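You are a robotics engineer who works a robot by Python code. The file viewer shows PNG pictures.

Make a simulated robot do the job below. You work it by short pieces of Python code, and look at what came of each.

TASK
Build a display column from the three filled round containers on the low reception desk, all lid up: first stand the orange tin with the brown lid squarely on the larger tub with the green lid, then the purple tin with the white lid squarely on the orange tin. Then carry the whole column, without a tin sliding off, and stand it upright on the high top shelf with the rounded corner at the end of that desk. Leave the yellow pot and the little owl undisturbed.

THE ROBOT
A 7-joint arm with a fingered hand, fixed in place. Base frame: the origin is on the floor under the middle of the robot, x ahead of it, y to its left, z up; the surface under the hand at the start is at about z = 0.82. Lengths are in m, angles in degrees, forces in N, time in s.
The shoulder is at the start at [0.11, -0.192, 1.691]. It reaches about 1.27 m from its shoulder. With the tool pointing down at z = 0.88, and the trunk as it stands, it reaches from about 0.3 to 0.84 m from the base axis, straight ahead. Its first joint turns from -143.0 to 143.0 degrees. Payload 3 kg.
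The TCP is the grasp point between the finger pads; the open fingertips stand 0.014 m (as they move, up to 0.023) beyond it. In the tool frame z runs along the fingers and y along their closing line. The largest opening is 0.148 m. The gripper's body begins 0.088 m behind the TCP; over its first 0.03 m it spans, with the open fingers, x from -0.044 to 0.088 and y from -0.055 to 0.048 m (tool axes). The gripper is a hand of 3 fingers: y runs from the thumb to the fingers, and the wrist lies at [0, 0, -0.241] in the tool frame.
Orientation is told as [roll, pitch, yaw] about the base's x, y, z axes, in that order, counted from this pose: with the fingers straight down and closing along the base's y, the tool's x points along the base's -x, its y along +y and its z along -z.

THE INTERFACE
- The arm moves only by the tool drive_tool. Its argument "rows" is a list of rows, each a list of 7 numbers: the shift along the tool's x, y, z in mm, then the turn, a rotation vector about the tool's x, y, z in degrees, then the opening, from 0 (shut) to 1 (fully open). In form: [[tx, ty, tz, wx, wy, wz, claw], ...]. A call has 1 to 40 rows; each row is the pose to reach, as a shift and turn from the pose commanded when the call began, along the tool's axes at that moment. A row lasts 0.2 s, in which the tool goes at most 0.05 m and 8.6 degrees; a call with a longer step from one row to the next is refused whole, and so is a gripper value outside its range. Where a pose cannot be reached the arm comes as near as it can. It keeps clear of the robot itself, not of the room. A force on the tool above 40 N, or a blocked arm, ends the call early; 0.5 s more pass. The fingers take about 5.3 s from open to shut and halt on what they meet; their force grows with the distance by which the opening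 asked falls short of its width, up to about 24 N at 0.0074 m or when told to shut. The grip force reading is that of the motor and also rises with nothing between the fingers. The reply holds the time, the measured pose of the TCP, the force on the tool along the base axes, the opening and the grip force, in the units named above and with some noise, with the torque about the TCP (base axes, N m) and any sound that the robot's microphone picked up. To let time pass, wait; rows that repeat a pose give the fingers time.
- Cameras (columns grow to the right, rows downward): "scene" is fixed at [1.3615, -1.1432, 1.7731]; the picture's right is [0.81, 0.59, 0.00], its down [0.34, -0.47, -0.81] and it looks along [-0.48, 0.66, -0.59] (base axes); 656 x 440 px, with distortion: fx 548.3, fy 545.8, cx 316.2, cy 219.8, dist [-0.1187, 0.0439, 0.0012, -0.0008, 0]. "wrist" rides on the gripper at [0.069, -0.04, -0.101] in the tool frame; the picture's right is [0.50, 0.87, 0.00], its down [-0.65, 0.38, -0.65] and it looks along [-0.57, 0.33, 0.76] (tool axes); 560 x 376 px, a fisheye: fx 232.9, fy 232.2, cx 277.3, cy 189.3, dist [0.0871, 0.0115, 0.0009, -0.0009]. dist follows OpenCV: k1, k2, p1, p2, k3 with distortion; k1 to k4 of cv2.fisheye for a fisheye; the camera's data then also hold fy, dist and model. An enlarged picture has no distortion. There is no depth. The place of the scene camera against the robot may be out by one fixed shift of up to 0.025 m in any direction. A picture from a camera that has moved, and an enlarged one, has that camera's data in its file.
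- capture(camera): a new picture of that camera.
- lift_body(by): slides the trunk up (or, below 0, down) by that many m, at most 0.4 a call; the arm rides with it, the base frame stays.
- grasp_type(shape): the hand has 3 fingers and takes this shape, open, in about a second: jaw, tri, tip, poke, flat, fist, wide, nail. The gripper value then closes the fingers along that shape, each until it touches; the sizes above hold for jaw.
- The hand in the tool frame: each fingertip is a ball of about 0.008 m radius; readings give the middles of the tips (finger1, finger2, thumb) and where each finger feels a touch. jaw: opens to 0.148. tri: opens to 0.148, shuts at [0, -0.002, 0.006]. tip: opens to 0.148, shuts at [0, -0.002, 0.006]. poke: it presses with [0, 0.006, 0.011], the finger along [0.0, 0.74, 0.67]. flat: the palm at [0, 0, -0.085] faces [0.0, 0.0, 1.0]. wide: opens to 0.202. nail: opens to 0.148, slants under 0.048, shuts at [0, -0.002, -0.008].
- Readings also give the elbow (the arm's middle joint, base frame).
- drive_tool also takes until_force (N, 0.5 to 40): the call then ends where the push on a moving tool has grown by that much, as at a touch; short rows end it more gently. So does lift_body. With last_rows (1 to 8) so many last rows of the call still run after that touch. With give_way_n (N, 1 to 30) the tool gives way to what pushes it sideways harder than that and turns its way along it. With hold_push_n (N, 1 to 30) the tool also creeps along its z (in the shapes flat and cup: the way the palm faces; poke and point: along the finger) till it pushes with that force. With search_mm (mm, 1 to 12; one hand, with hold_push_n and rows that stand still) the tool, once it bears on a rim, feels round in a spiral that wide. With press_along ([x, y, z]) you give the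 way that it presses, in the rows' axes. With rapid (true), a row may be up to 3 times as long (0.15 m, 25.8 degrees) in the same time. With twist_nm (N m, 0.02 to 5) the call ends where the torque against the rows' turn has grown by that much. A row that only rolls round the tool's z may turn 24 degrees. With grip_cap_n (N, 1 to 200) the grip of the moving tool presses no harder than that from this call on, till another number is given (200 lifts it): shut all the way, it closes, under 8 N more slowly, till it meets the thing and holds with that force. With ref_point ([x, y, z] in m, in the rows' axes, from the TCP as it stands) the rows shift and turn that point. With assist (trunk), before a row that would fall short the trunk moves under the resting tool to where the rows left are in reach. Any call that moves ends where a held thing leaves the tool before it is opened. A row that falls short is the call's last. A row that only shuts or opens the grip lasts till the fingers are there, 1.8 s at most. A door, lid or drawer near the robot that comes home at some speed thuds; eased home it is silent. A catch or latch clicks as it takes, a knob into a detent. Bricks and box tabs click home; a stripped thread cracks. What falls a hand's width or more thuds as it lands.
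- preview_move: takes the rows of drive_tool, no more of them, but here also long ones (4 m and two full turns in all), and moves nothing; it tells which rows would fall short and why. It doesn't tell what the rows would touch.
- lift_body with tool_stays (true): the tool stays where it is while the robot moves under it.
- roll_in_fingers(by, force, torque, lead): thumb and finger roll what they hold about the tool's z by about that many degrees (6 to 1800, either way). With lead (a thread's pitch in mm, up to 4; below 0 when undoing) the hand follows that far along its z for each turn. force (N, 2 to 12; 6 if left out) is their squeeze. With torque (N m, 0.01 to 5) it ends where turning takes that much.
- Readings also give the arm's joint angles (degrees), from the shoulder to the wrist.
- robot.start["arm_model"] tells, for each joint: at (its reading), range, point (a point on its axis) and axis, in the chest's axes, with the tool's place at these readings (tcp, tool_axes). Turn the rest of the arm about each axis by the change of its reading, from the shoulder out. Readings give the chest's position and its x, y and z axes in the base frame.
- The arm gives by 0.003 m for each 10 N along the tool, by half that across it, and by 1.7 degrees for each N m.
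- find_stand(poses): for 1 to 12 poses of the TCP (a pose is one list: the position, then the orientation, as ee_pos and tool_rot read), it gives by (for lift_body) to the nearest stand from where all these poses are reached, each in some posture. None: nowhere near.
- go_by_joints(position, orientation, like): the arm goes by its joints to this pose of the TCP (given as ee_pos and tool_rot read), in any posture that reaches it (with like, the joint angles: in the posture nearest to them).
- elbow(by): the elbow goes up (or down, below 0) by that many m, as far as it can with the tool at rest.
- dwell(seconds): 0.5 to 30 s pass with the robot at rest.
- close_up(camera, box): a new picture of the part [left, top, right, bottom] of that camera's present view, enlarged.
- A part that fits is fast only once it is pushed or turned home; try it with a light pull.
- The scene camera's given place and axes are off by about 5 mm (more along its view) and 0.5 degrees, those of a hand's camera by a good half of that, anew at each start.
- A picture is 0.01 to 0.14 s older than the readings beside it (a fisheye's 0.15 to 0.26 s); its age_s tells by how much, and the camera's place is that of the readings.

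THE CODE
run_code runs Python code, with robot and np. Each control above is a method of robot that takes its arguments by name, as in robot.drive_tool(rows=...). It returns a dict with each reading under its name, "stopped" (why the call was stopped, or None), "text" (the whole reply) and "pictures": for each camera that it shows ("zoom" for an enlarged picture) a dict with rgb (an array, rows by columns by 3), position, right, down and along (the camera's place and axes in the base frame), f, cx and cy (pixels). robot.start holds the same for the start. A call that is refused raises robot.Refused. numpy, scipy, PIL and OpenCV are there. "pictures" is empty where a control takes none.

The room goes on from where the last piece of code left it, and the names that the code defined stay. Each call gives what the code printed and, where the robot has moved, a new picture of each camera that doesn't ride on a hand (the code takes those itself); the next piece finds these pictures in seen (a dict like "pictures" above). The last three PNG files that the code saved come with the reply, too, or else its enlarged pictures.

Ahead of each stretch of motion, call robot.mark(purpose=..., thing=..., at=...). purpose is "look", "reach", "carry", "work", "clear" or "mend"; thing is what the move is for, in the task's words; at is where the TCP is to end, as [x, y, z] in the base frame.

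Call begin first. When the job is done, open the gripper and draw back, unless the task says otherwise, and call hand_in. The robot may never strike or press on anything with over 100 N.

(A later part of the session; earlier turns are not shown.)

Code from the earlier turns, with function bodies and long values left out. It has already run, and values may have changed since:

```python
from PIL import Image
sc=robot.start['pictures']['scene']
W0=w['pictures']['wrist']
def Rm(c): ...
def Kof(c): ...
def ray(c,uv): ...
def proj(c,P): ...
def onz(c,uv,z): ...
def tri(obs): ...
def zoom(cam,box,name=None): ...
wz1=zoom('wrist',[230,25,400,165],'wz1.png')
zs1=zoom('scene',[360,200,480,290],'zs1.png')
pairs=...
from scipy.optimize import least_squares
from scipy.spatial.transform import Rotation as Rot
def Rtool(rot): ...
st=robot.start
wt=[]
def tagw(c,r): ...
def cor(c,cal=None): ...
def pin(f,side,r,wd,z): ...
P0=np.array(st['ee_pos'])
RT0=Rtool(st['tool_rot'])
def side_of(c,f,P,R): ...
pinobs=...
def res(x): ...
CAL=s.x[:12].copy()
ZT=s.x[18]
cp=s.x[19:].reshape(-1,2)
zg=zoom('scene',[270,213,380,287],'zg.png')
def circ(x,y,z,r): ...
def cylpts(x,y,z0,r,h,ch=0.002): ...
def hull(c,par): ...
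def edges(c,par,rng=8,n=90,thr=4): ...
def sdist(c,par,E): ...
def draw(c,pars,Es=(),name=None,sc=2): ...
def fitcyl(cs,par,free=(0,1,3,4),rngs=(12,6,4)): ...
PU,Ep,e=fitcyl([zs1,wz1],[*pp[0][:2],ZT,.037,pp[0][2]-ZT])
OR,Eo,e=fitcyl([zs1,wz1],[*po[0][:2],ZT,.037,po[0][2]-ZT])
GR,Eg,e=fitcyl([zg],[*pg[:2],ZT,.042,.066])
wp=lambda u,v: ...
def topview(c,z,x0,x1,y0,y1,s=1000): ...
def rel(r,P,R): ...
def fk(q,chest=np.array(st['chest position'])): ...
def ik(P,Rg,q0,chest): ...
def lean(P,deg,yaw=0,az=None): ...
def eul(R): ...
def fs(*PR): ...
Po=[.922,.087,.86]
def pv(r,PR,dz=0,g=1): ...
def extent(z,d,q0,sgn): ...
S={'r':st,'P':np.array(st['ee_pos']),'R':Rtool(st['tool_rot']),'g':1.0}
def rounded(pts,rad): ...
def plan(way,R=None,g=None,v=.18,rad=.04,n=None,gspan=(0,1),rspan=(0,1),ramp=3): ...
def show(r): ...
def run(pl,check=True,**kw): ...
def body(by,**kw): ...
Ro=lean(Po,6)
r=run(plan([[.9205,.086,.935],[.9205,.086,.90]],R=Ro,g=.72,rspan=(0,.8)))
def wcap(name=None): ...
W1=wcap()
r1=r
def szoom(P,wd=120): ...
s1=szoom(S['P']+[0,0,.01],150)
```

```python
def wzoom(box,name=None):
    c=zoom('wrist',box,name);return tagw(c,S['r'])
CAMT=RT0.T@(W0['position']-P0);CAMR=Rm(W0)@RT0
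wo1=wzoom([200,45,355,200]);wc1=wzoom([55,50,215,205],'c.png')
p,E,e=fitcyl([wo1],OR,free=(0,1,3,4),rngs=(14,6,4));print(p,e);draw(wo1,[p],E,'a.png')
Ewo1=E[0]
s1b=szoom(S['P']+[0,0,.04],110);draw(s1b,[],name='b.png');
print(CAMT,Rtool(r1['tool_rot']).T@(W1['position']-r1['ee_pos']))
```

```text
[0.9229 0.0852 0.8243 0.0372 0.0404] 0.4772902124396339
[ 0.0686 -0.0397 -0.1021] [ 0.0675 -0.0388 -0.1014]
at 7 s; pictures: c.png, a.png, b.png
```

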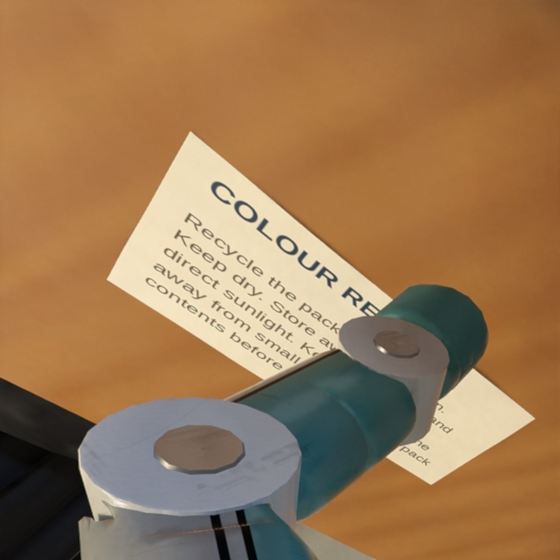

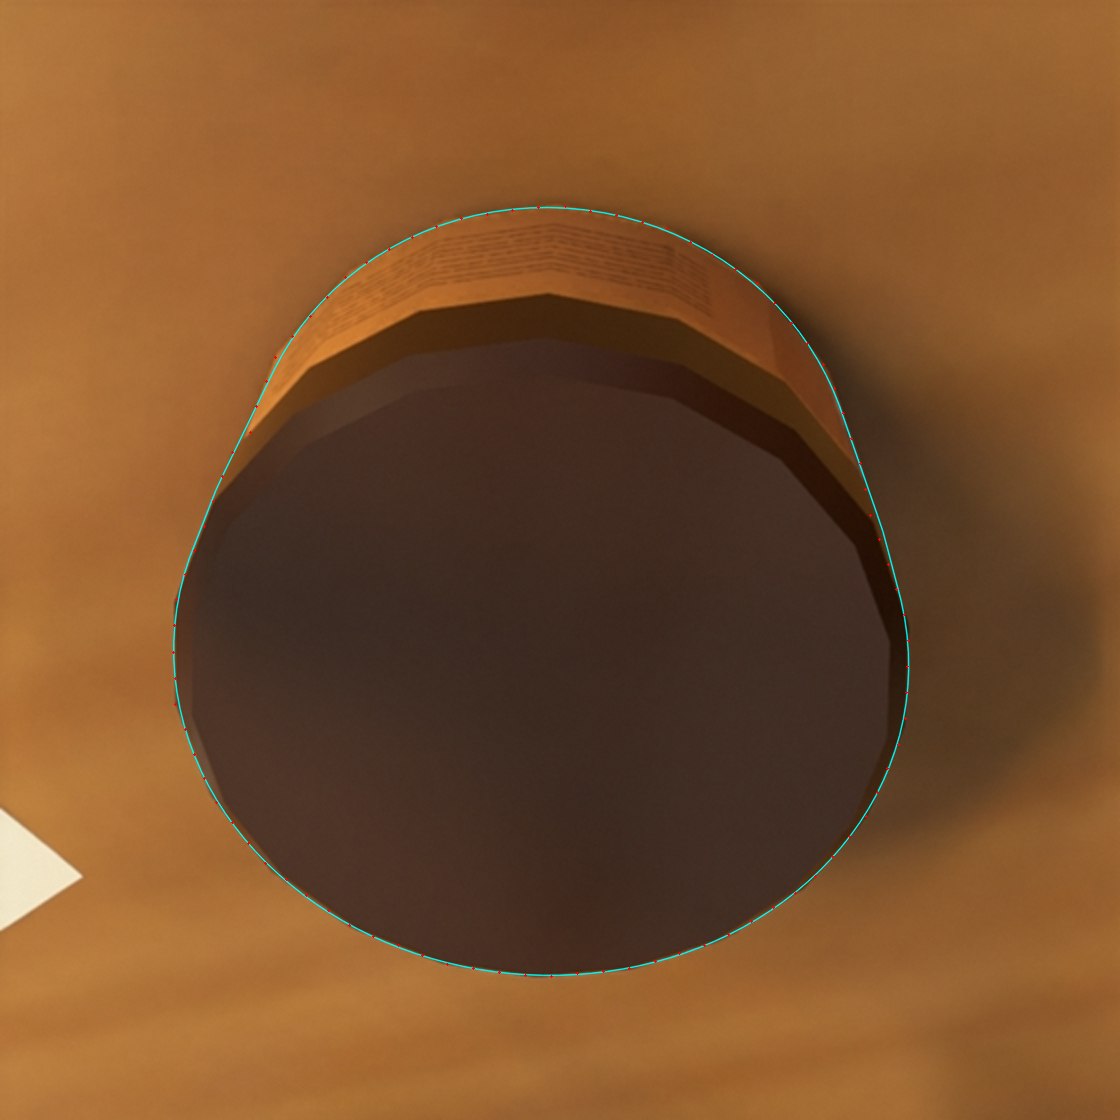

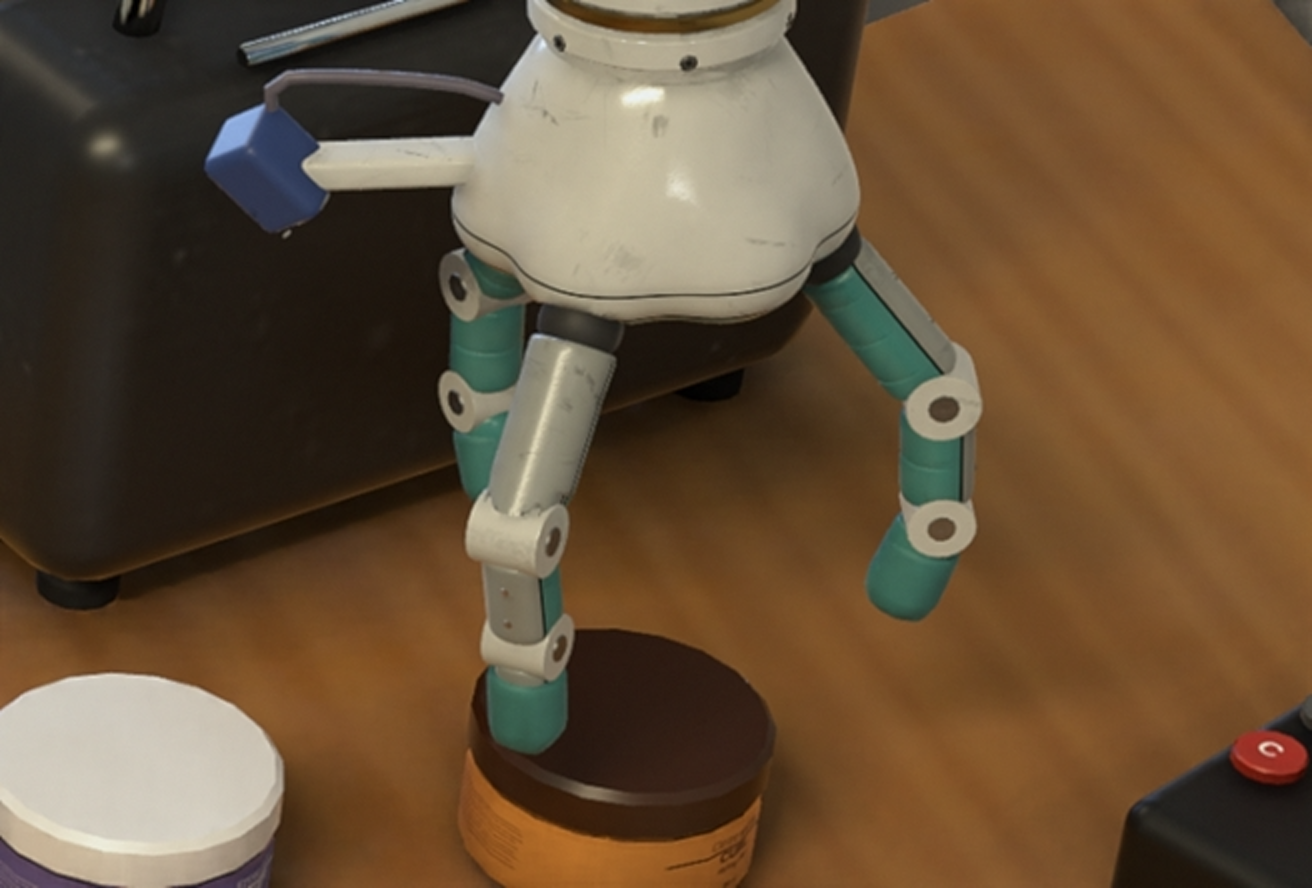

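```python
P1=np.array(r1['ee_pos']);RT1=Rtool(r1['tool_rot'])
h=lambda u,v:(u/2-.25,v/2-.25)
pin1=[(s1b,0,0,h(456,401)),(s1b,1,0,h(940,529)),(s1b,2,0,h(560,648)),(s1b,0,1,h(457,286)),(s1b,1,1,h(943,408)),(s1b,2,1,h(552,540)),
(W1,0,0,h(834,248)),(wc1,2,0,(397,343)),(W1,0,1,h(927,354)),(wc1,2,1,(199,448))]
cardobs=[(c,i,uv) for i,pr in enumerate(pairs[:8]) for c,uv in pr]+[(wc1,4,(190.5,131)),(wc1,5,(535.5,419)),(wc1,6,(431.5,484.5)),(wc1,7,(106.5,279.5))]
cylobs=[(zs1,0,Eo[0]),(wz1,0,Eo[1]),(wo1,0,Ewo1),(zs1,1,Ep[0]),(wz1,1,Ep[1]),(zg,2,Eg[0])]
for c in [W0,wz1]+wt: c['view']=0
for c in [W1,wo1,wc1]: c['view']=1
def unpack(x): return dict(cal=x[:12],zt=x[12],w=x[13:15],g=x[15:39].reshape(2,3,2,2),pts=x[39:55].reshape(8,2),cyl=x[55:67].reshape(3,4),vw=x[67:79].reshape(2,6))
def res2(x):
    u=unpack(x);cal=u['cal']
    r=[cal[:3]/0.015,cal[3:6]/np.radians(.5),cal[6:9]/0.0025,cal[9:12]/np.radians(.3),[(u['zt']-.82)/.005],(u['vw'][:,:3]/.0004).ravel(),(u['vw'][:,3:]/.001).ravel()]
    def C(c,pinm=False):
        c2=cor(c,cal)
        if 'view' in c:
            v=u['vw'][c['view']];c2['position']=c2['position']+v[:3]
            for k in('right','down','along'): c2[k]=c2[k]+np.cross(v[3:],c2[k])
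        return c2
    for k,(obs,P,R) in enumerate([(pinobs,P0,RT0),(pin1,P1,RT1)]):
        for c,f,j,uv in obs:
            p=P+R@pin(f,side_of(c,f,P,R),u['g'][k,f,j,0],u['w'][j],u['g'][k,f,j,1])
            r.append((proj(C(c),p)-uv)/c['f']*np.linalg.norm(p-c['position'])/0.001)
        r.append(((u['g'][k,0]-u['g'][k,1])/.0007).ravel());r.append(((u['g'][k,0]-u['g'][k,2])/.002).ravel())
    for c,i,uv in cardobs: r.append((proj(C(c),[*u['pts'][i],u['zt']+.0005])-uv)/1.0)
    for c,i,E in cylobs:
        p=u['cyl'][i];r.append(np.arcsinh(sdist(C(c),[p[0],p[1],u['zt'],p[2],p[3]],E))*.35)
    return np.concatenate([np.ravel(a) for a in r])
x0=np.r_[CAL,ZT,.0083,.0092,np.tile([.0785,-.0228,.0665,-.055],3),np.tile([.068,-.02,.067,-.055],3),cp.ravel(),OR[[0,1,3,4]],PU[[0,1,3,4]],GR[[0,1,3,4]],np.zeros(12)]
s=least_squares(res2,x0,x_scale=.001,max_nfev=25);u=unpack(s.x);sd=unpack(np.sqrt(np.diag(np.linalg.inv(s.jac.T@s.jac))))
print(s.cost)
for k in u: print(k,u[k].reshape(-1,4) if k=='g' else u[k])
print('sd',sd['cal'],sd['zt'],sd['cyl'],sd['g'][1,0])
print(np.linalg.norm(u['pts'][:4]-np.roll(u['pts'][:4],1,0),axis=1))
```

```text
25.17034900813386
cal [ 0.0245 -0.0051  0.0065  0.0133 -0.0005 -0.0038 -0.0023  0.0011  0.0021
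  0.0012 -0.0012  0.0001]
zt 0.8258560829171678
w [0.0087 0.0092]
g [[ 0.078  -0.0216  0.0664 -0.0536]
 [ 0.0778 -0.0217  0.0663 -0.0538]
 [ 0.0787 -0.0225  0.0665 -0.0538]
 [ 0.0675 -0.0209  0.0671 -0.0544]
 [ 0.0678 -0.0208  0.0672 -0.0545]
 [ 0.0625 -0.0221  0.0682 -0.0556]]
pts [[ 0.8774 -0.2107]
 [ 0.913  -0.1344]
 [ 0.9615 -0.1573]
 [ 0.9253 -0.2337]
 [ 0.95   -0.0635]
 [ 1.0033  0.0518]
 [ 1.0718  0.0199]
 [ 1.019  -0.0954]]
cyl [[ 0.9217  0.0837  0.0365  0.0401]
 [ 0.8342 -0.0053  0.0366  0.0401]
 [ 0.7264 -0.1846  0.0426  0.0656]]
vw [[ 0.0001  0.0001 -0.     -0.0001  0.      0.0004]
 [-0.0001 -0.0001 -0.      0.0001 -0.     -0.0004]]
sd [0.0031 0.0033 0.0035 0.0017 0.0021 0.0025 0.0006 0.0008 0.0022 0.0016
 0.0021 0.0026] 0.002269119533235761 [[0.0005 0.0008 0.0002 0.0005]
 [0.0006 0.0009 0.0002 0.0008]
 [0.0011 0.0012 0.0003 0.0007]] [[0.0007 0.0024]
 [0.0007 0.0024]]
[0.0532 0.0842 0.0536 0.0846]
at 7 s; pictures: none, as the robot has not moved
```

```python
CAL=u['cal'].copy();ZT=u['zt'];OR,PU,GR=[np.array([p[0],p[1],ZT,p[2],p[3]]) for p in u['cyl']]
robot.mark(purpose='reach',thing='orange tin with the brown lid',at=[.9213,.0835,.85])
r=run(plan([[.9213,.0835,.850]],g=.64,v=.1,ramp=2))
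def grip(g,n=1,**kw):
    r=robot.drive_tool(rows=[[0,0,0,0,0,0,g]]*n,**kw);S['r']=r;S['g']=g;show(r);return r
if not r['stopped']:
    r=grip(0,grip_cap_n=14);r2=r
    W2=wcap();draw(W2,[OR],name='a.png');s2=szoom(S['P']+[0,0,.04],110);draw(s2,[OR],name='b.png')
```

```text
cmd [0.9213 0.0835 0.85  ] [ 2.  -5.7 -0.1]
time_s: 9.1
ee_pos: [0.9207, 0.0859, 0.8504]
tool_rot: [1.9, -5.8, 0.0]
contact_force: [-0.3, 0.2, -0.3]
torque: [0.01, -0.02, -0.02]
finger_gap: 0.0941
grip_force: 0.1
shape: jaw
fingertips: [[0.0484, 0.0278, 0.0063], [-0.048, 0.0274, 0.0068], [-0.0006, -0.0548, 0.0056]]
joint angles: [-2.8, 28.4, -11.1, 0.2, -2.7, -26.7, -65.0]
elbow: [0.6589, -0.03, 1.2101]
joints allow a turn about the tool's z of: [240.0, -100.0]
trunk travel left (down, up): [-0.559, 0.331]
chest position: [0.0018, -0.0021, 1.3591]
chest axes: [[1.0, 0.0, -0.0024], [0.0, 1.0, 0.0006], [0.0024, -0.0006, 1.0]]
time_s: 10.9
ee_pos: [0.9206, 0.086, 0.85]
tool_rot: [1.9, -5.8, 0.0]
contact_force: [-0.5, 0.2, -0.4]
mean force: [0.03, -0.01, -0.1]
torque: [0.0, 0.01, 0.06]
finger_gap: 0.0659
grip_force: 13.8
shape: jaw
fingertips: [[0.0347, 0.0208, 0.0062], [-0.0358, 0.0204, 0.0057], [0.0003, -0.0405, 0.0064]]
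touch: [[0.031, 0.0167, 0.0066], [-0.032, 0.0178, 0.0047], [-0.0003, -0.0352, 0.0054]]
joint angles: [-2.9, 28.4, -11.0, 0.2, -2.7, -26.7, -65.0]
elbow: [0.6589, -0.03, 1.2101]
joints allow a turn about the tool's z of: [240.0, -100.0]
trunk travel left (down, up): [-0.559, 0.331]
chest position: [0.0019, -0.002, 1.3591]
chest axes: [[1.0, 0.0, -0.0025], [0.0, 1.0, 0.0006], [0.0025, -0.0006, 1.0]]
at 11 s; pictures: scene, a.png, b.png
```

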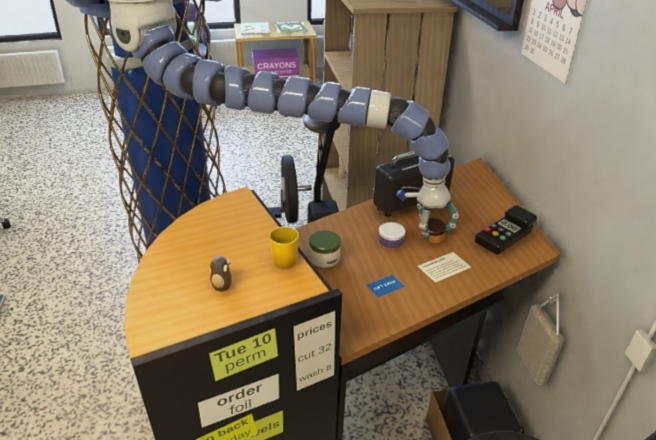

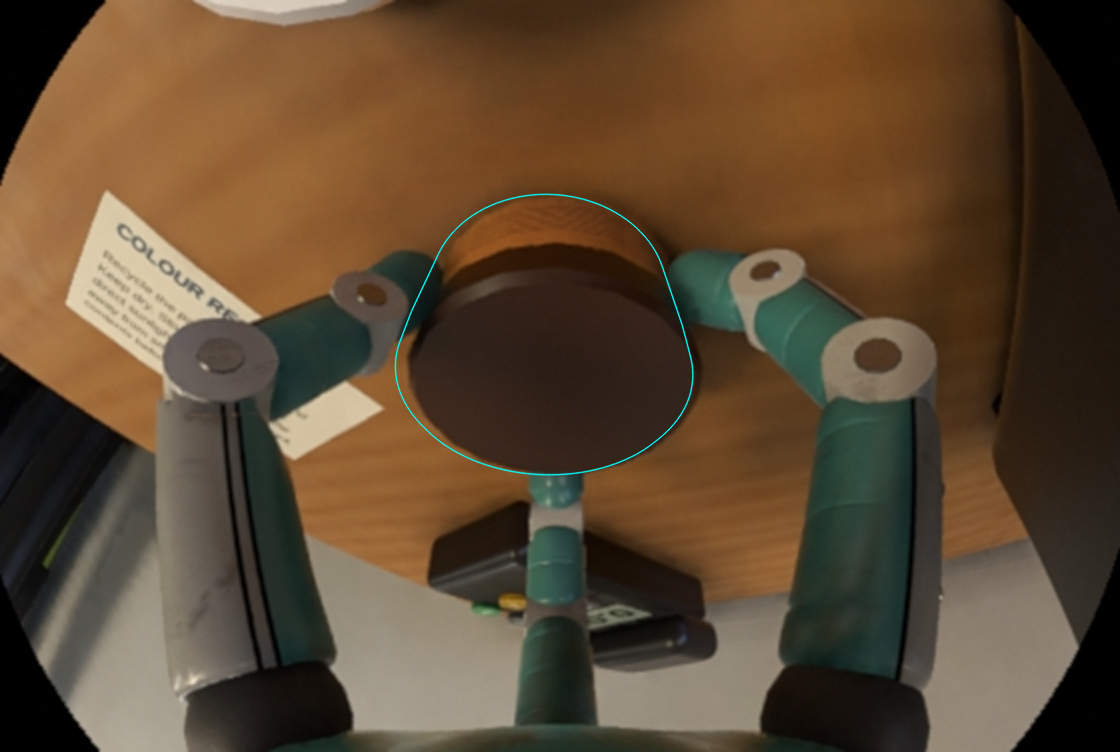

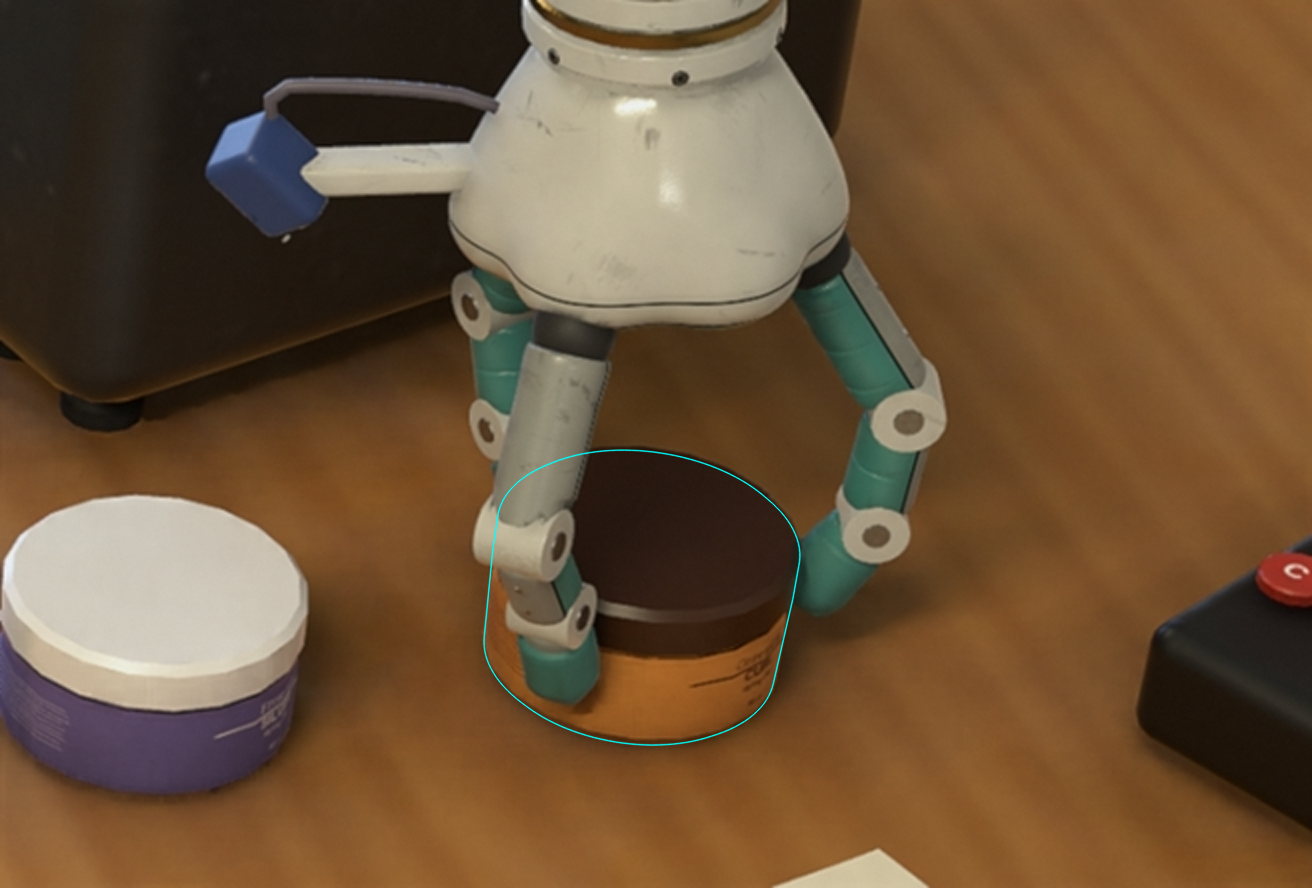

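```python
def shifted_ok(dz,way,**kw):
    P=S['P'].copy();S['P']=P+[0,0,dz];pl=plan(way,**kw);S['P']=P
    return robot.preview_move(rows=pl['rows'])['text'].split('\n')[0]
way=[[GR[0]-.0006,GR[1],.935]]
res_={dz:shifted_ok(dz,way,v=.15) for dz in (.11,.13,.15,.17)};print(res_)
ok=[dz for dz in (.13,.15,.17) if res_[dz].startswith('every')]
if ok:
    robot.mark(purpose='carry',thing='orange tin with the brown lid',at=[.726,-.1846,.916])
    r=body(ok[0])
    if not r['stopped'] and r['finger_gap']>.06:
        r=run(plan(way,v=.15));r3=r
        def held(r,cyl,dz): 
            p=np.array(r['ee_pos'])+Rtool(r['tool_rot'])@np.mean(r['fingertips'],0);return np.array([p[0],p[1],p[2]-dz,cyl[3],cyl[4]])
        H3=held(r,OR,.019)
        W3=wcap();draw(W3,[H3,GR],name='a.png');s3=szoom(S['P']+[0,0,-.03],115);draw(s3,[H3,GR],name='b.png')
```

```text
{0.11: 'every row is in reach', 0.13: 'every row is in reach', 0.15: 'every row is in reach', 0.17: 'every row is in reach'}
cmd [0.9213 0.0835 0.98  ]
time_s: 13.1
ee_pos: [0.92, 0.0854, 0.9791]
tool_rot: [1.9, -5.8, 0.0]
contact_force: [-0.3, 0.4, -0.8]
torque: [0.04, 0.01, 0.03]
finger_gap: 0.0661
grip_force: 14.0
shape: jaw
fingertips: [[0.0351, 0.0213, 0.0058], [-0.0363, 0.0225, 0.006], [0.0003, -0.0405, 0.0064]]
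touch: [[0.0298, 0.0185, 0.0065], [-0.0316, 0.0177, 0.0048], [0.0004, -0.0349, 0.0057]]
joint angles: [-2.2, 28.5, -11.5, 0.1, -2.6, -26.7, -64.8]
elbow: [0.6588, -0.0319, 1.3367]
trunk travel left (down, up): [-0.689, 0.201]
chest position: [0.0035, -0.0006, 1.4852]
chest axes: [[1.0, 0.0, -0.0025], [0.0, 1.0, 0.0006], [0.0025, -0.0006, 1.0]]
cmd [ 0.7258 -0.1846  0.935 ] [ 2.  -5.7 -0.1]
time_s: 24.6
ee_pos: [0.7243, -0.1845, 0.9356]
tool_rot: [1.9, -5.9, 0.0]
contact_force: [-0.9, 0.6, -1.5]
torque: [0.0, 0.01, 0.0]
finger_gap: 0.0663
grip_force: 14.4
shape: jaw
fingertips: [[0.0353, 0.0193, 0.0055], [-0.0355, 0.0215, 0.0063], [0.0003, -0.041, 0.0057]]
touch: [[0.0304, 0.0168, 0.0064], [-0.0323, 0.0175, 0.0054], [0.0001, -0.0355, 0.0064]]
joint angles: [-18.8, 8.4, 30.3, 25.2, 64.0, -38.0, -61.2]
elbow: [0.4717, -0.3145, 1.1696]
joints allow a turn about the tool's z of: [230.0, -110.0]
trunk travel left (down, up): [-0.689, 0.201]
chest position: [0.0028, -0.0033, 1.4854]
chest axes: [[1.0, 0.0001, -0.0016], [-0.0001, 1.0, 0.0016], [0.0016, -0.0016, 1.0]]
at 25 s; pictures: scene, a.png, b.png
```

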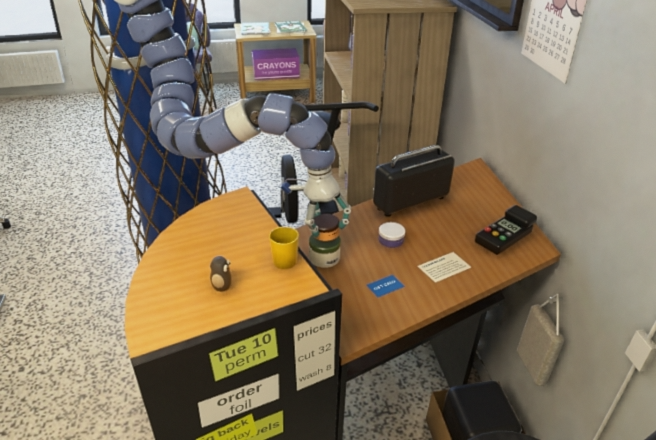

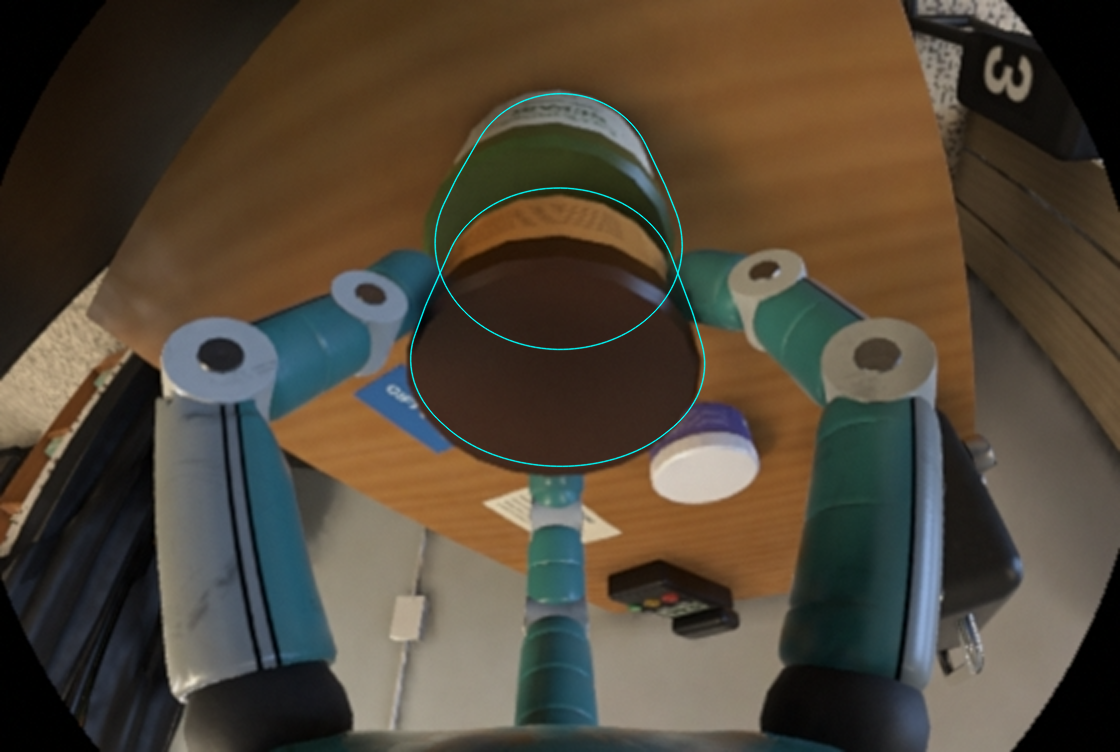

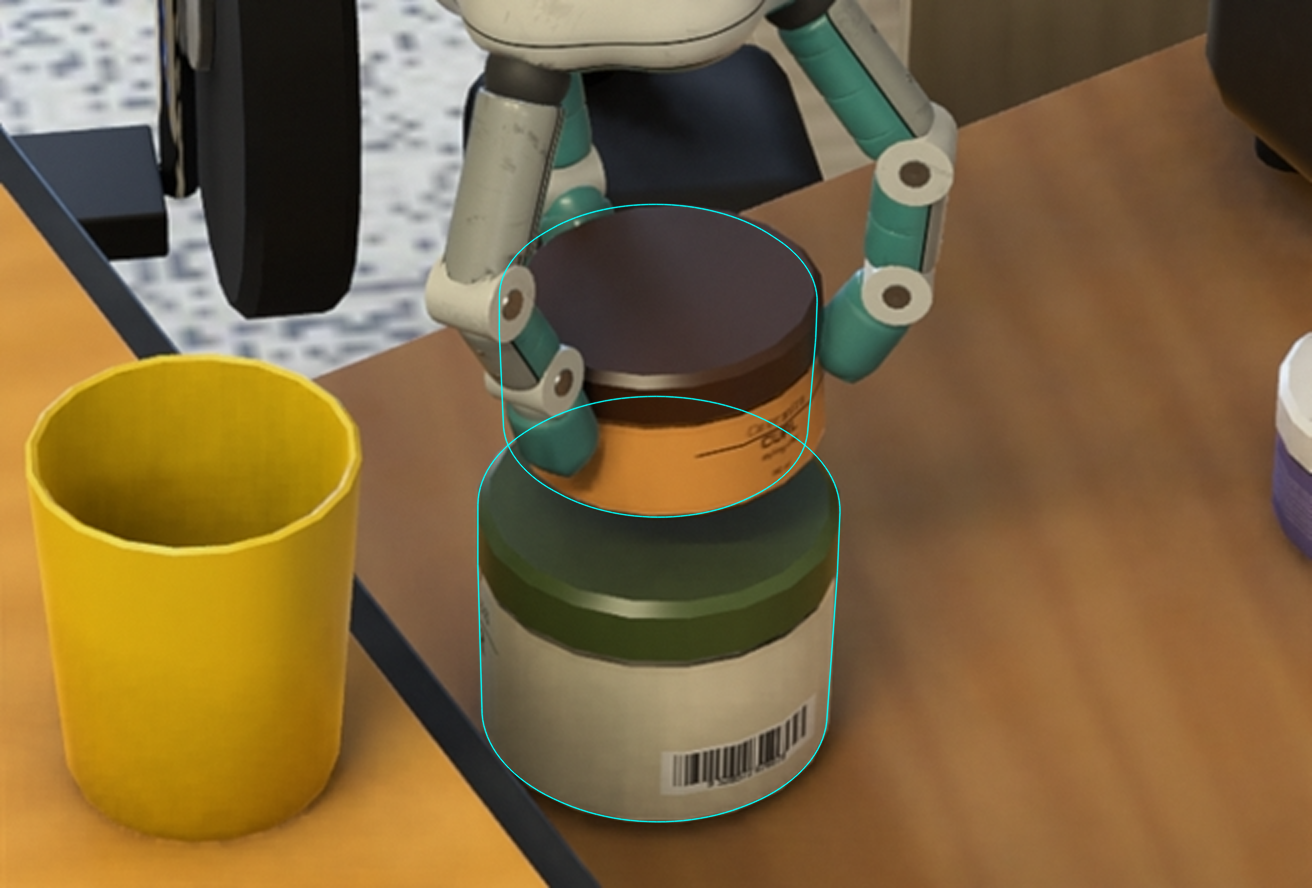

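```python
_cp=cylpts
def cylpts(x,y,z0,r,h,tx=0,ty=0):
    P=_cp(0,0,-h/2,r,h)
    if tx or ty: P=P@Rot.from_rotvec([tx,ty,0]).as_matrix().T
    return P+[x,y,z0+h/2]
w3=wzoom([180,40,375,245])
# the tin
p0=np.r_[H3,np.radians([1.5,-5])];p0[0]+=.001
pw,Ew,e=fitcyl([w3],p0,free=(0,1,2,5,6),rngs=(12,6,4));print('wrist',pw[:5],np.degrees(pw[5:]),e)
ps,Es,e=fitcyl([s3],p0,free=(0,1,5,6),rngs=(6,4,3));print('scene',ps[:5],np.degrees(ps[5:]),e)
g0=GR.copy();g0[:2]+=[.001,-.0025]
gw,Egw,e=fitcyl([w3],g0,free=(0,1,2),rngs=(10,5,3));print('tub wrist',gw,e)
draw(w3,[pw,gw],Ew+Egw,'a.png');draw(s3,[ps],Es,'b.png');
```

```text
wrist [ 0.7268 -0.1843  0.9122  0.0365  0.0401] [ 1.263  -3.5835] 0.48852199278027797
scene [ 0.7269 -0.1831  0.9108  0.0365  0.0401] [ 1.1511 -3.6752] 0.3377507704323648
tub wrist [ 0.7268 -0.1879  0.8285  0.0426  0.0656] 0.43407049232780537
at 25 s; pictures: a.png, b.png
```

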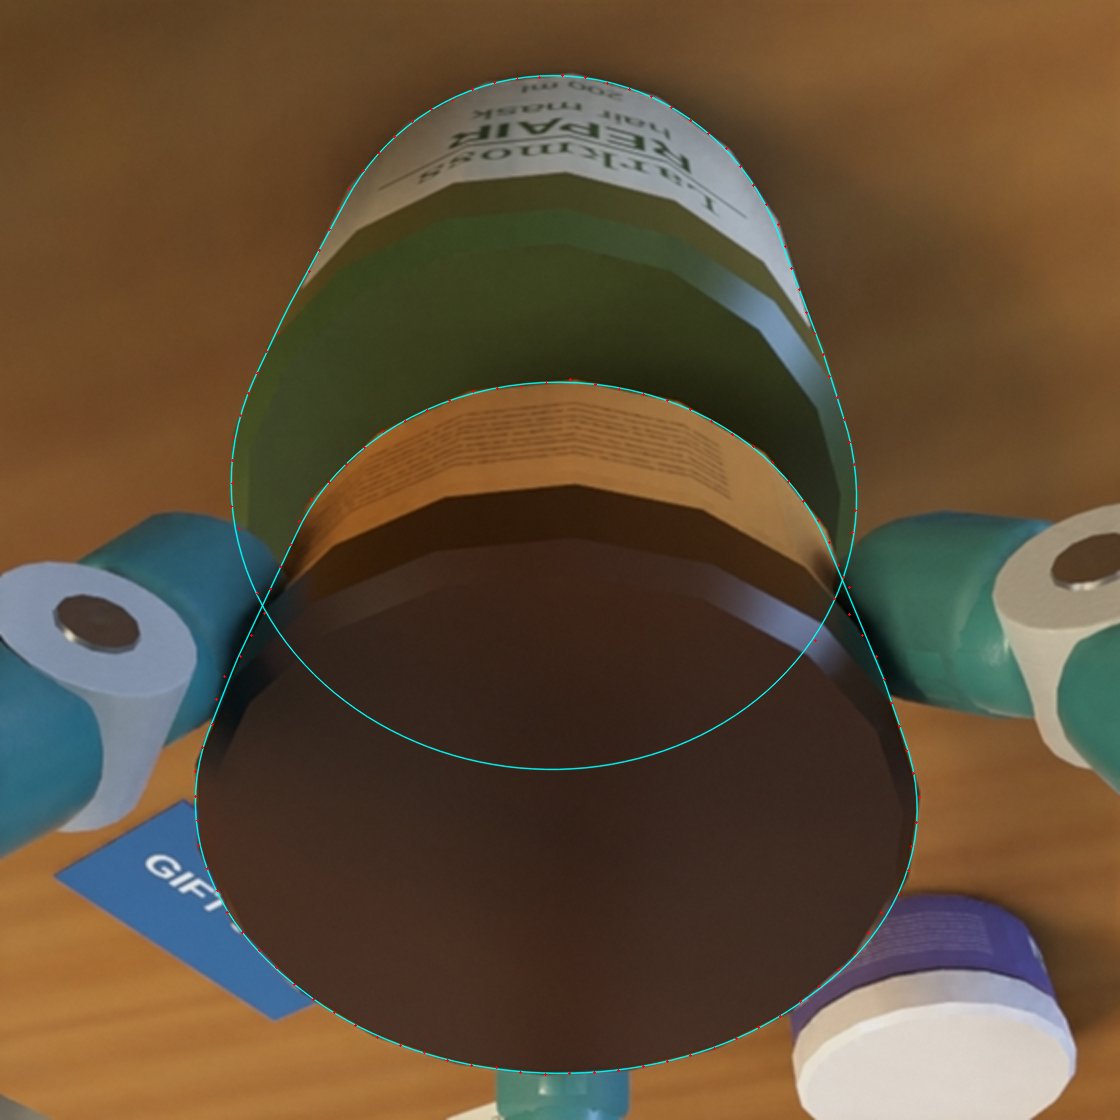

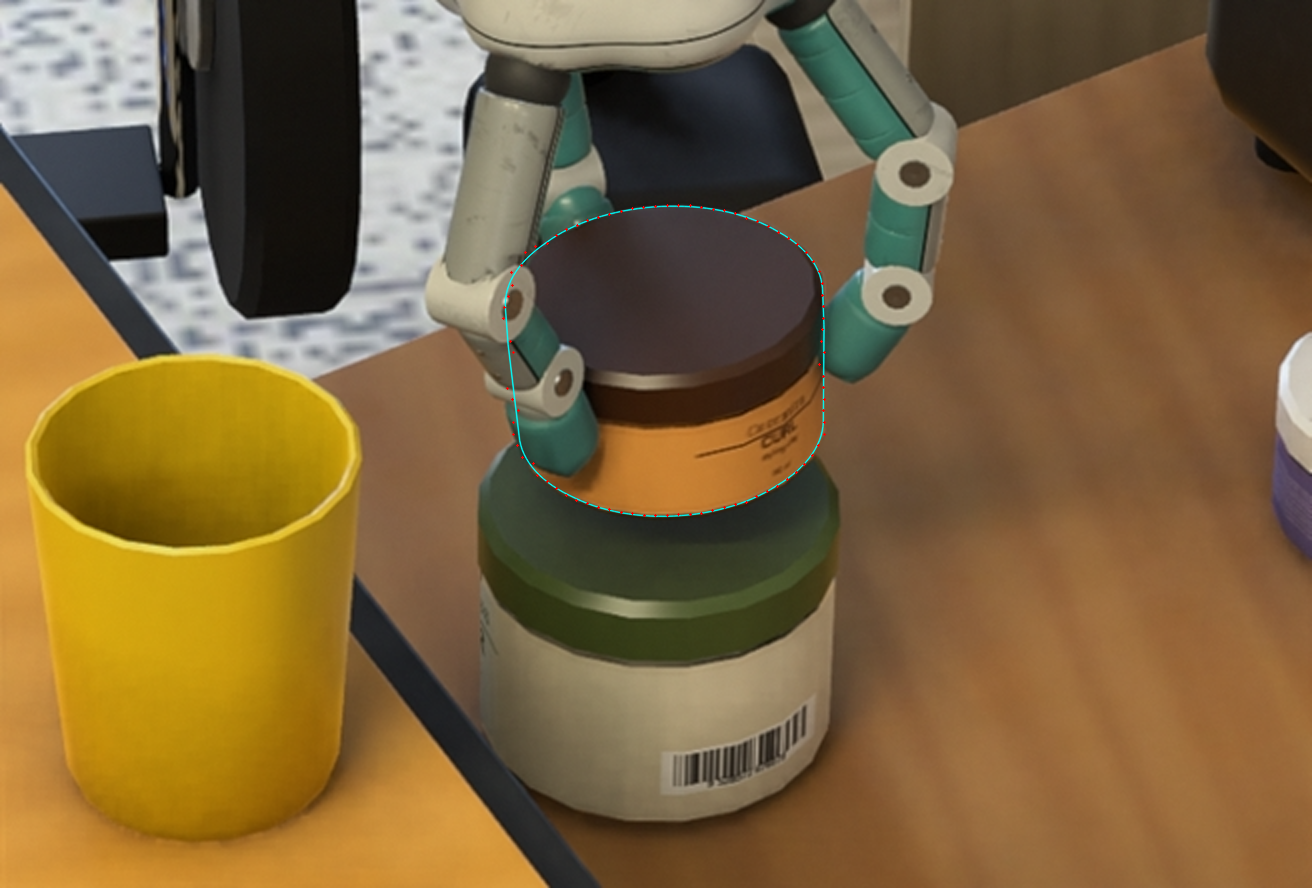

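```python
Rn=Rot.from_rotvec(np.radians([-1.2,3.63,0])).as_matrix()@S['R']
q=np.array(r['joint angles']);ch=np.array(r['chest position'])
Pn=S['P']+[0.0001,-.0032,-.012]
qn,e=ik(Pn-[0,0,.008],Rn,q,ch);print(qn.round(1),e,fk(q,ch)[0],fk(qn,ch)[2].round(3))
robot.mark(purpose='carry',thing='orange tin with the brown lid',at=[.726,-.188,.917])
r=run(plan([Pn],R=Rn,n=5,ramp=2));r4=r
w4=wzoom([180,40,375,245]);s4=szoom([.726,-.185,.905],115)
p0=pw.copy();p0[:3]+=np.array(r4['ee_pos'])-r3['ee_pos'];p0[5:]=0
pw,Ew,e=fitcyl([w4],p0,free=(0,1,2,5,6),rngs=(10,6,4));print('wrist',pw[:5],np.degrees(pw[5:]),e)
ps,Es,e=fitcyl([s4],pw,free=(0,1,5,6),rngs=(6,4,3));print('scene',ps[:5],np.degrees(ps[5:]),e)
gw,Egw,e=fitcyl([w4],gw,free=(0,1,2),rngs=(10,5,3));print('tub wrist',gw,e)
gs,Egs,e=fitcyl([zg],gw,free=(0,1),rngs=(8,5,3));print('tub scene',gs,e)
draw(w4,[pw,gw],Ew+Egw,'a.png');draw(s4,[ps,gs],Es,'b.png');
```

```text
[-26.3  10.5  31.   21.2  59.5 -38.9 -68.7] 3.1409477156908437e-06 [ 0.6863 -0.2009  0.9008] [[ 0.109 -0.193  1.571]
 [ 0.214 -0.141  1.388]
 [ 0.267 -0.073  1.26 ]
 [ 0.462 -0.29   1.134]
 [ 0.527 -0.265  1.172]
 [ 0.717 -0.191  1.156]
 [ 0.719 -0.19   1.096]]
cmd [ 0.7259 -0.1878  0.923 ] [ 0.7 -2.  -0. ]
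time_s: 26.1
ee_pos: [0.725, -0.1881, 0.9235]
tool_rot: [0.7, -2.2, 0.1]
contact_force: [0.0, -0.5, -1.4]
torque: [0.01, -0.01, -0.03]
finger_gap: 0.0663
grip_force: 13.7
shape: jaw
fingertips: [[0.0353, 0.0193, 0.0055], [-0.0355, 0.0215, 0.0063], [0.0003, -0.041, 0.0057]]
touch: [[0.0308, 0.017, 0.0056], [-0.0319, 0.0179, 0.0049], [0.0002, -0.0364, 0.0059]]
joint angles: [-21.9, 8.8, 30.0, 23.7, 61.6, -38.8, -63.9]
elbow: [0.4796, -0.3063, 1.1651]
joints allow a turn about the tool's z of: [230.0, -100.0]
trunk travel left (down, up): [-0.689, 0.201]
chest position: [0.003, -0.0032, 1.4854]
chest axes: [[1.0, 0.0, -0.0017], [0.0, 1.0, 0.0015], [0.0017, -0.0015, 1.0]]
wrist [ 0.726  -0.1868  0.8992  0.0365  0.0401] [-0.0486  0.031 ] 0.49493366300447406
scene [ 0.7263 -0.1876  0.8992  0.0365  0.0401] [ 0.3059 -0.3078] 0.32517985849520414
tub wrist [ 0.7275 -0.1853  0.8273  0.0426  0.0656] 0.46803671839012395
tub scene [ 0.7274 -0.1861  0.8273  0.0426  0.0656] 0.2593780578007028
at 26 s; pictures: scene, a.png, b.png
```

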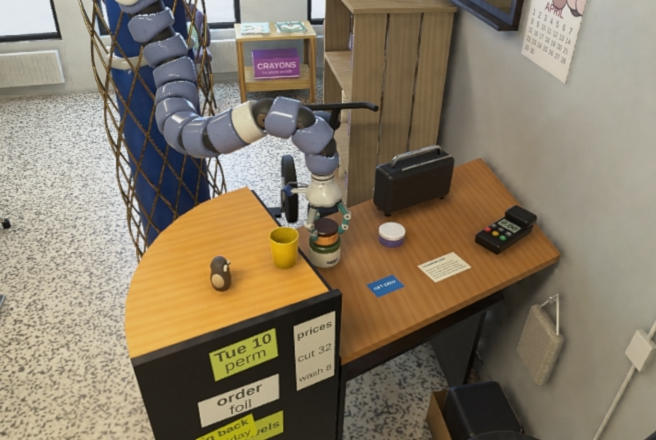

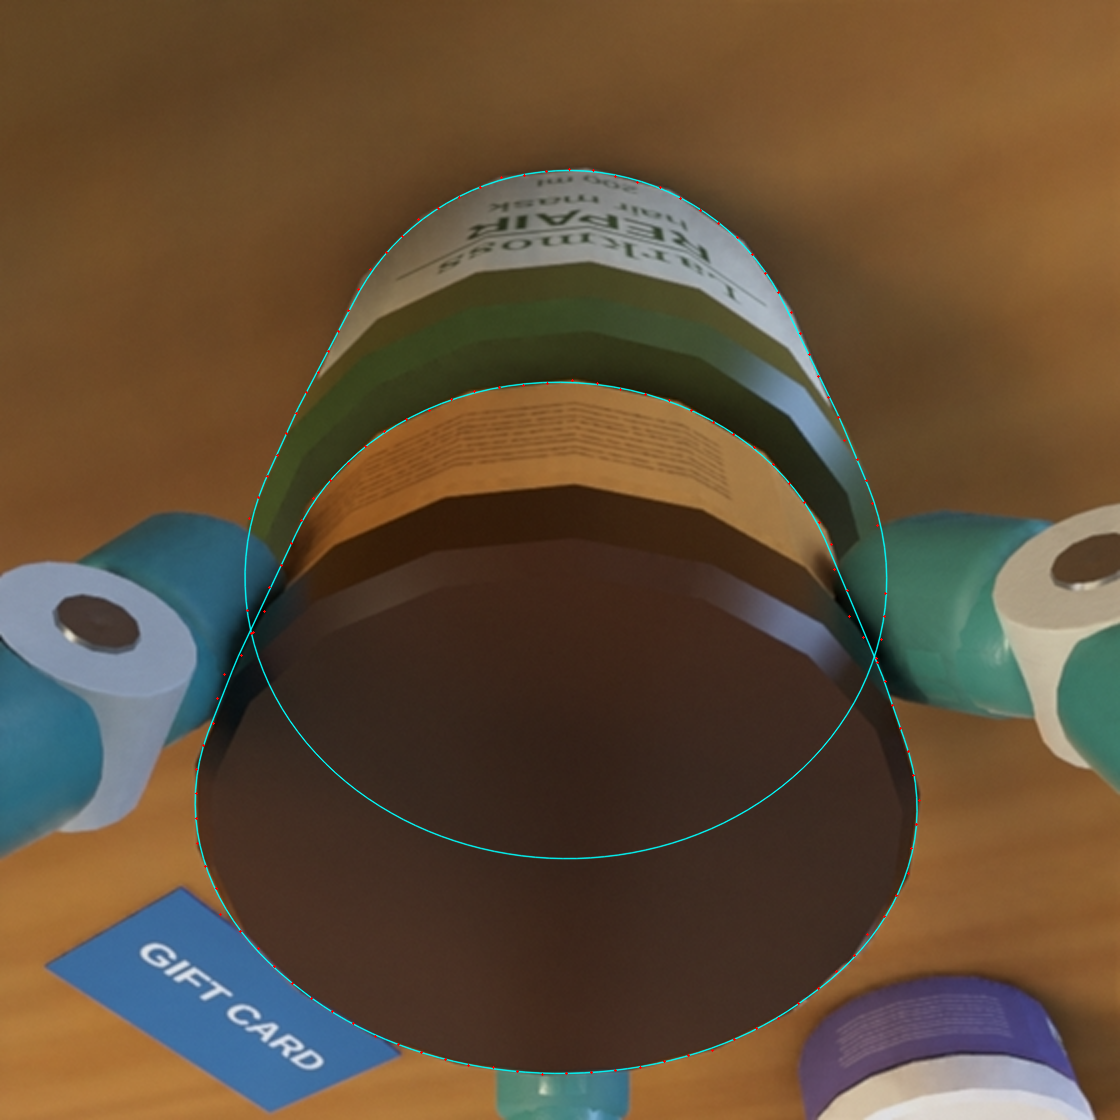

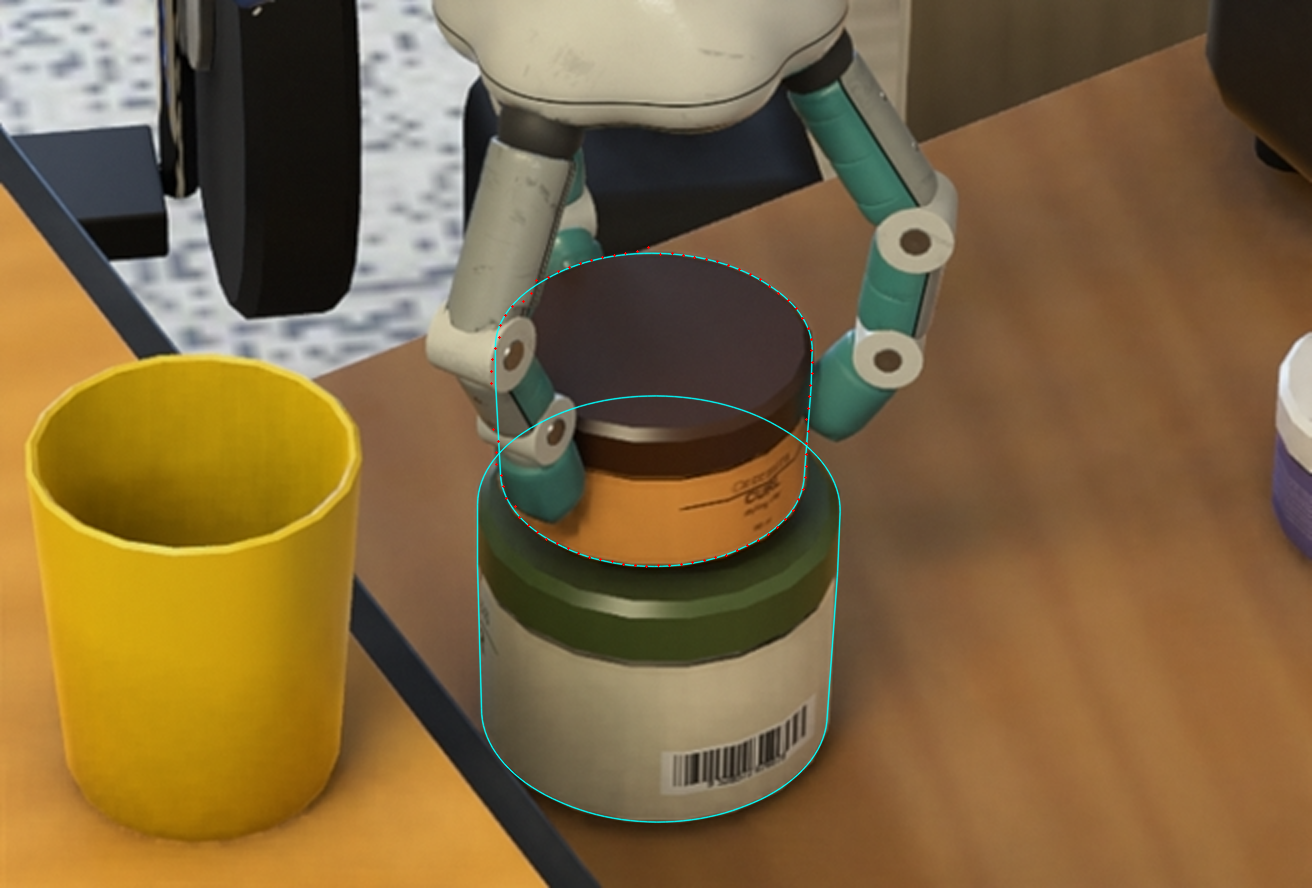

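```python
P=S['P'].copy()
r=run(plan([P+[.0012,.0014,-.003],P+[.0012,.0014,-.010]],n=9,ramp=0,rad=.001),until_force=3);r5=r
w5=wzoom([180,40,375,245]);s5=szoom([.726,-.185,.905],115)
p0=pw.copy();p0[:3]+=np.array(r5['ee_pos'])-r4['ee_pos']
pw,Ew,e=fitcyl([w5],p0,free=(0,1,2,5,6),rngs=(10,6,4));print('wrist',pw[:5],np.degrees(pw[5:]),e)
ps,Es,e=fitcyl([s5],pw,free=(0,1,5,6),rngs=(6,4,3));print('scene',ps[:5],np.degrees(ps[5:]),e)
gw,Egw,e=fitcyl([w5],gw,free=(0,1,2),rngs=(10,5,3));print('tub wrist',gw,e)
gs,Egs,e=fitcyl([zg],gw,free=(0,1),rngs=(8,5,3));print('tub scene',gs,e)
draw(s5,[ps,gs],Es,'b.png');
```

```text
STOPPED stopped in row 8: the force on the tool changed by as much as was asked; the commanded pose now lies on the row's line, as far along as the tool got
cmd [ 0.7263 -0.1853  0.9188] [ 0.6 -2.2  0.1]
time_s: 28.2
ee_pos: [0.7263, -0.1853, 0.9188]
tool_rot: [0.6, -2.2, 0.1]
contact_force: [-1.8, -0.6, 0.6]
torque: [-0.01, -0.05, -0.03]
finger_gap: 0.0663
grip_force: 14.1
shape: jaw
fingertips: [[0.0353, 0.0193, 0.0055], [-0.0355, 0.0215, 0.0063], [0.0003, -0.041, 0.0057]]
touch: [[0.0314, 0.0169, 0.0063], [-0.0322, 0.0184, 0.0045], [0.0006, -0.0359, 0.0061]]
joint angles: [-22.5, 8.8, 29.9, 23.4, 60.8, -38.6, -64.2]
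elbow: [0.4792, -0.2984, 1.1646]
joints allow a turn about the tool's z of: [230.0, -100.0]
trunk travel left (down, up): [-0.688, 0.202]
chest position: [0.0027, -0.0031, 1.4854]
chest axes: [[1.0, 0.0, -0.0015], [0.0, 1.0, 0.0014], [0.0015, -0.0014, 1.0]]
stopped in row 8: the force on the tool changed by as much as was asked; the commanded pose now lies on the row's line, as far along as the tool got
wrist [ 0.7274 -0.1859  0.8945  0.0365  0.0401] [-0.2418  0.1147] 0.47311960180113743
scene [ 0.7283 -0.1873  0.8945  0.0365  0.0401] [ 0.0622 -0.7882] 0.2620901779154394
tub wrist [ 0.7276 -0.1857  0.8294  0.0426  0.0656] 0.42431433715711364
tub scene [ 0.7289 -0.1883  0.8294  0.0426  0.0656] 0.4518043930633553
at 28 s; pictures: scene, b.png
```

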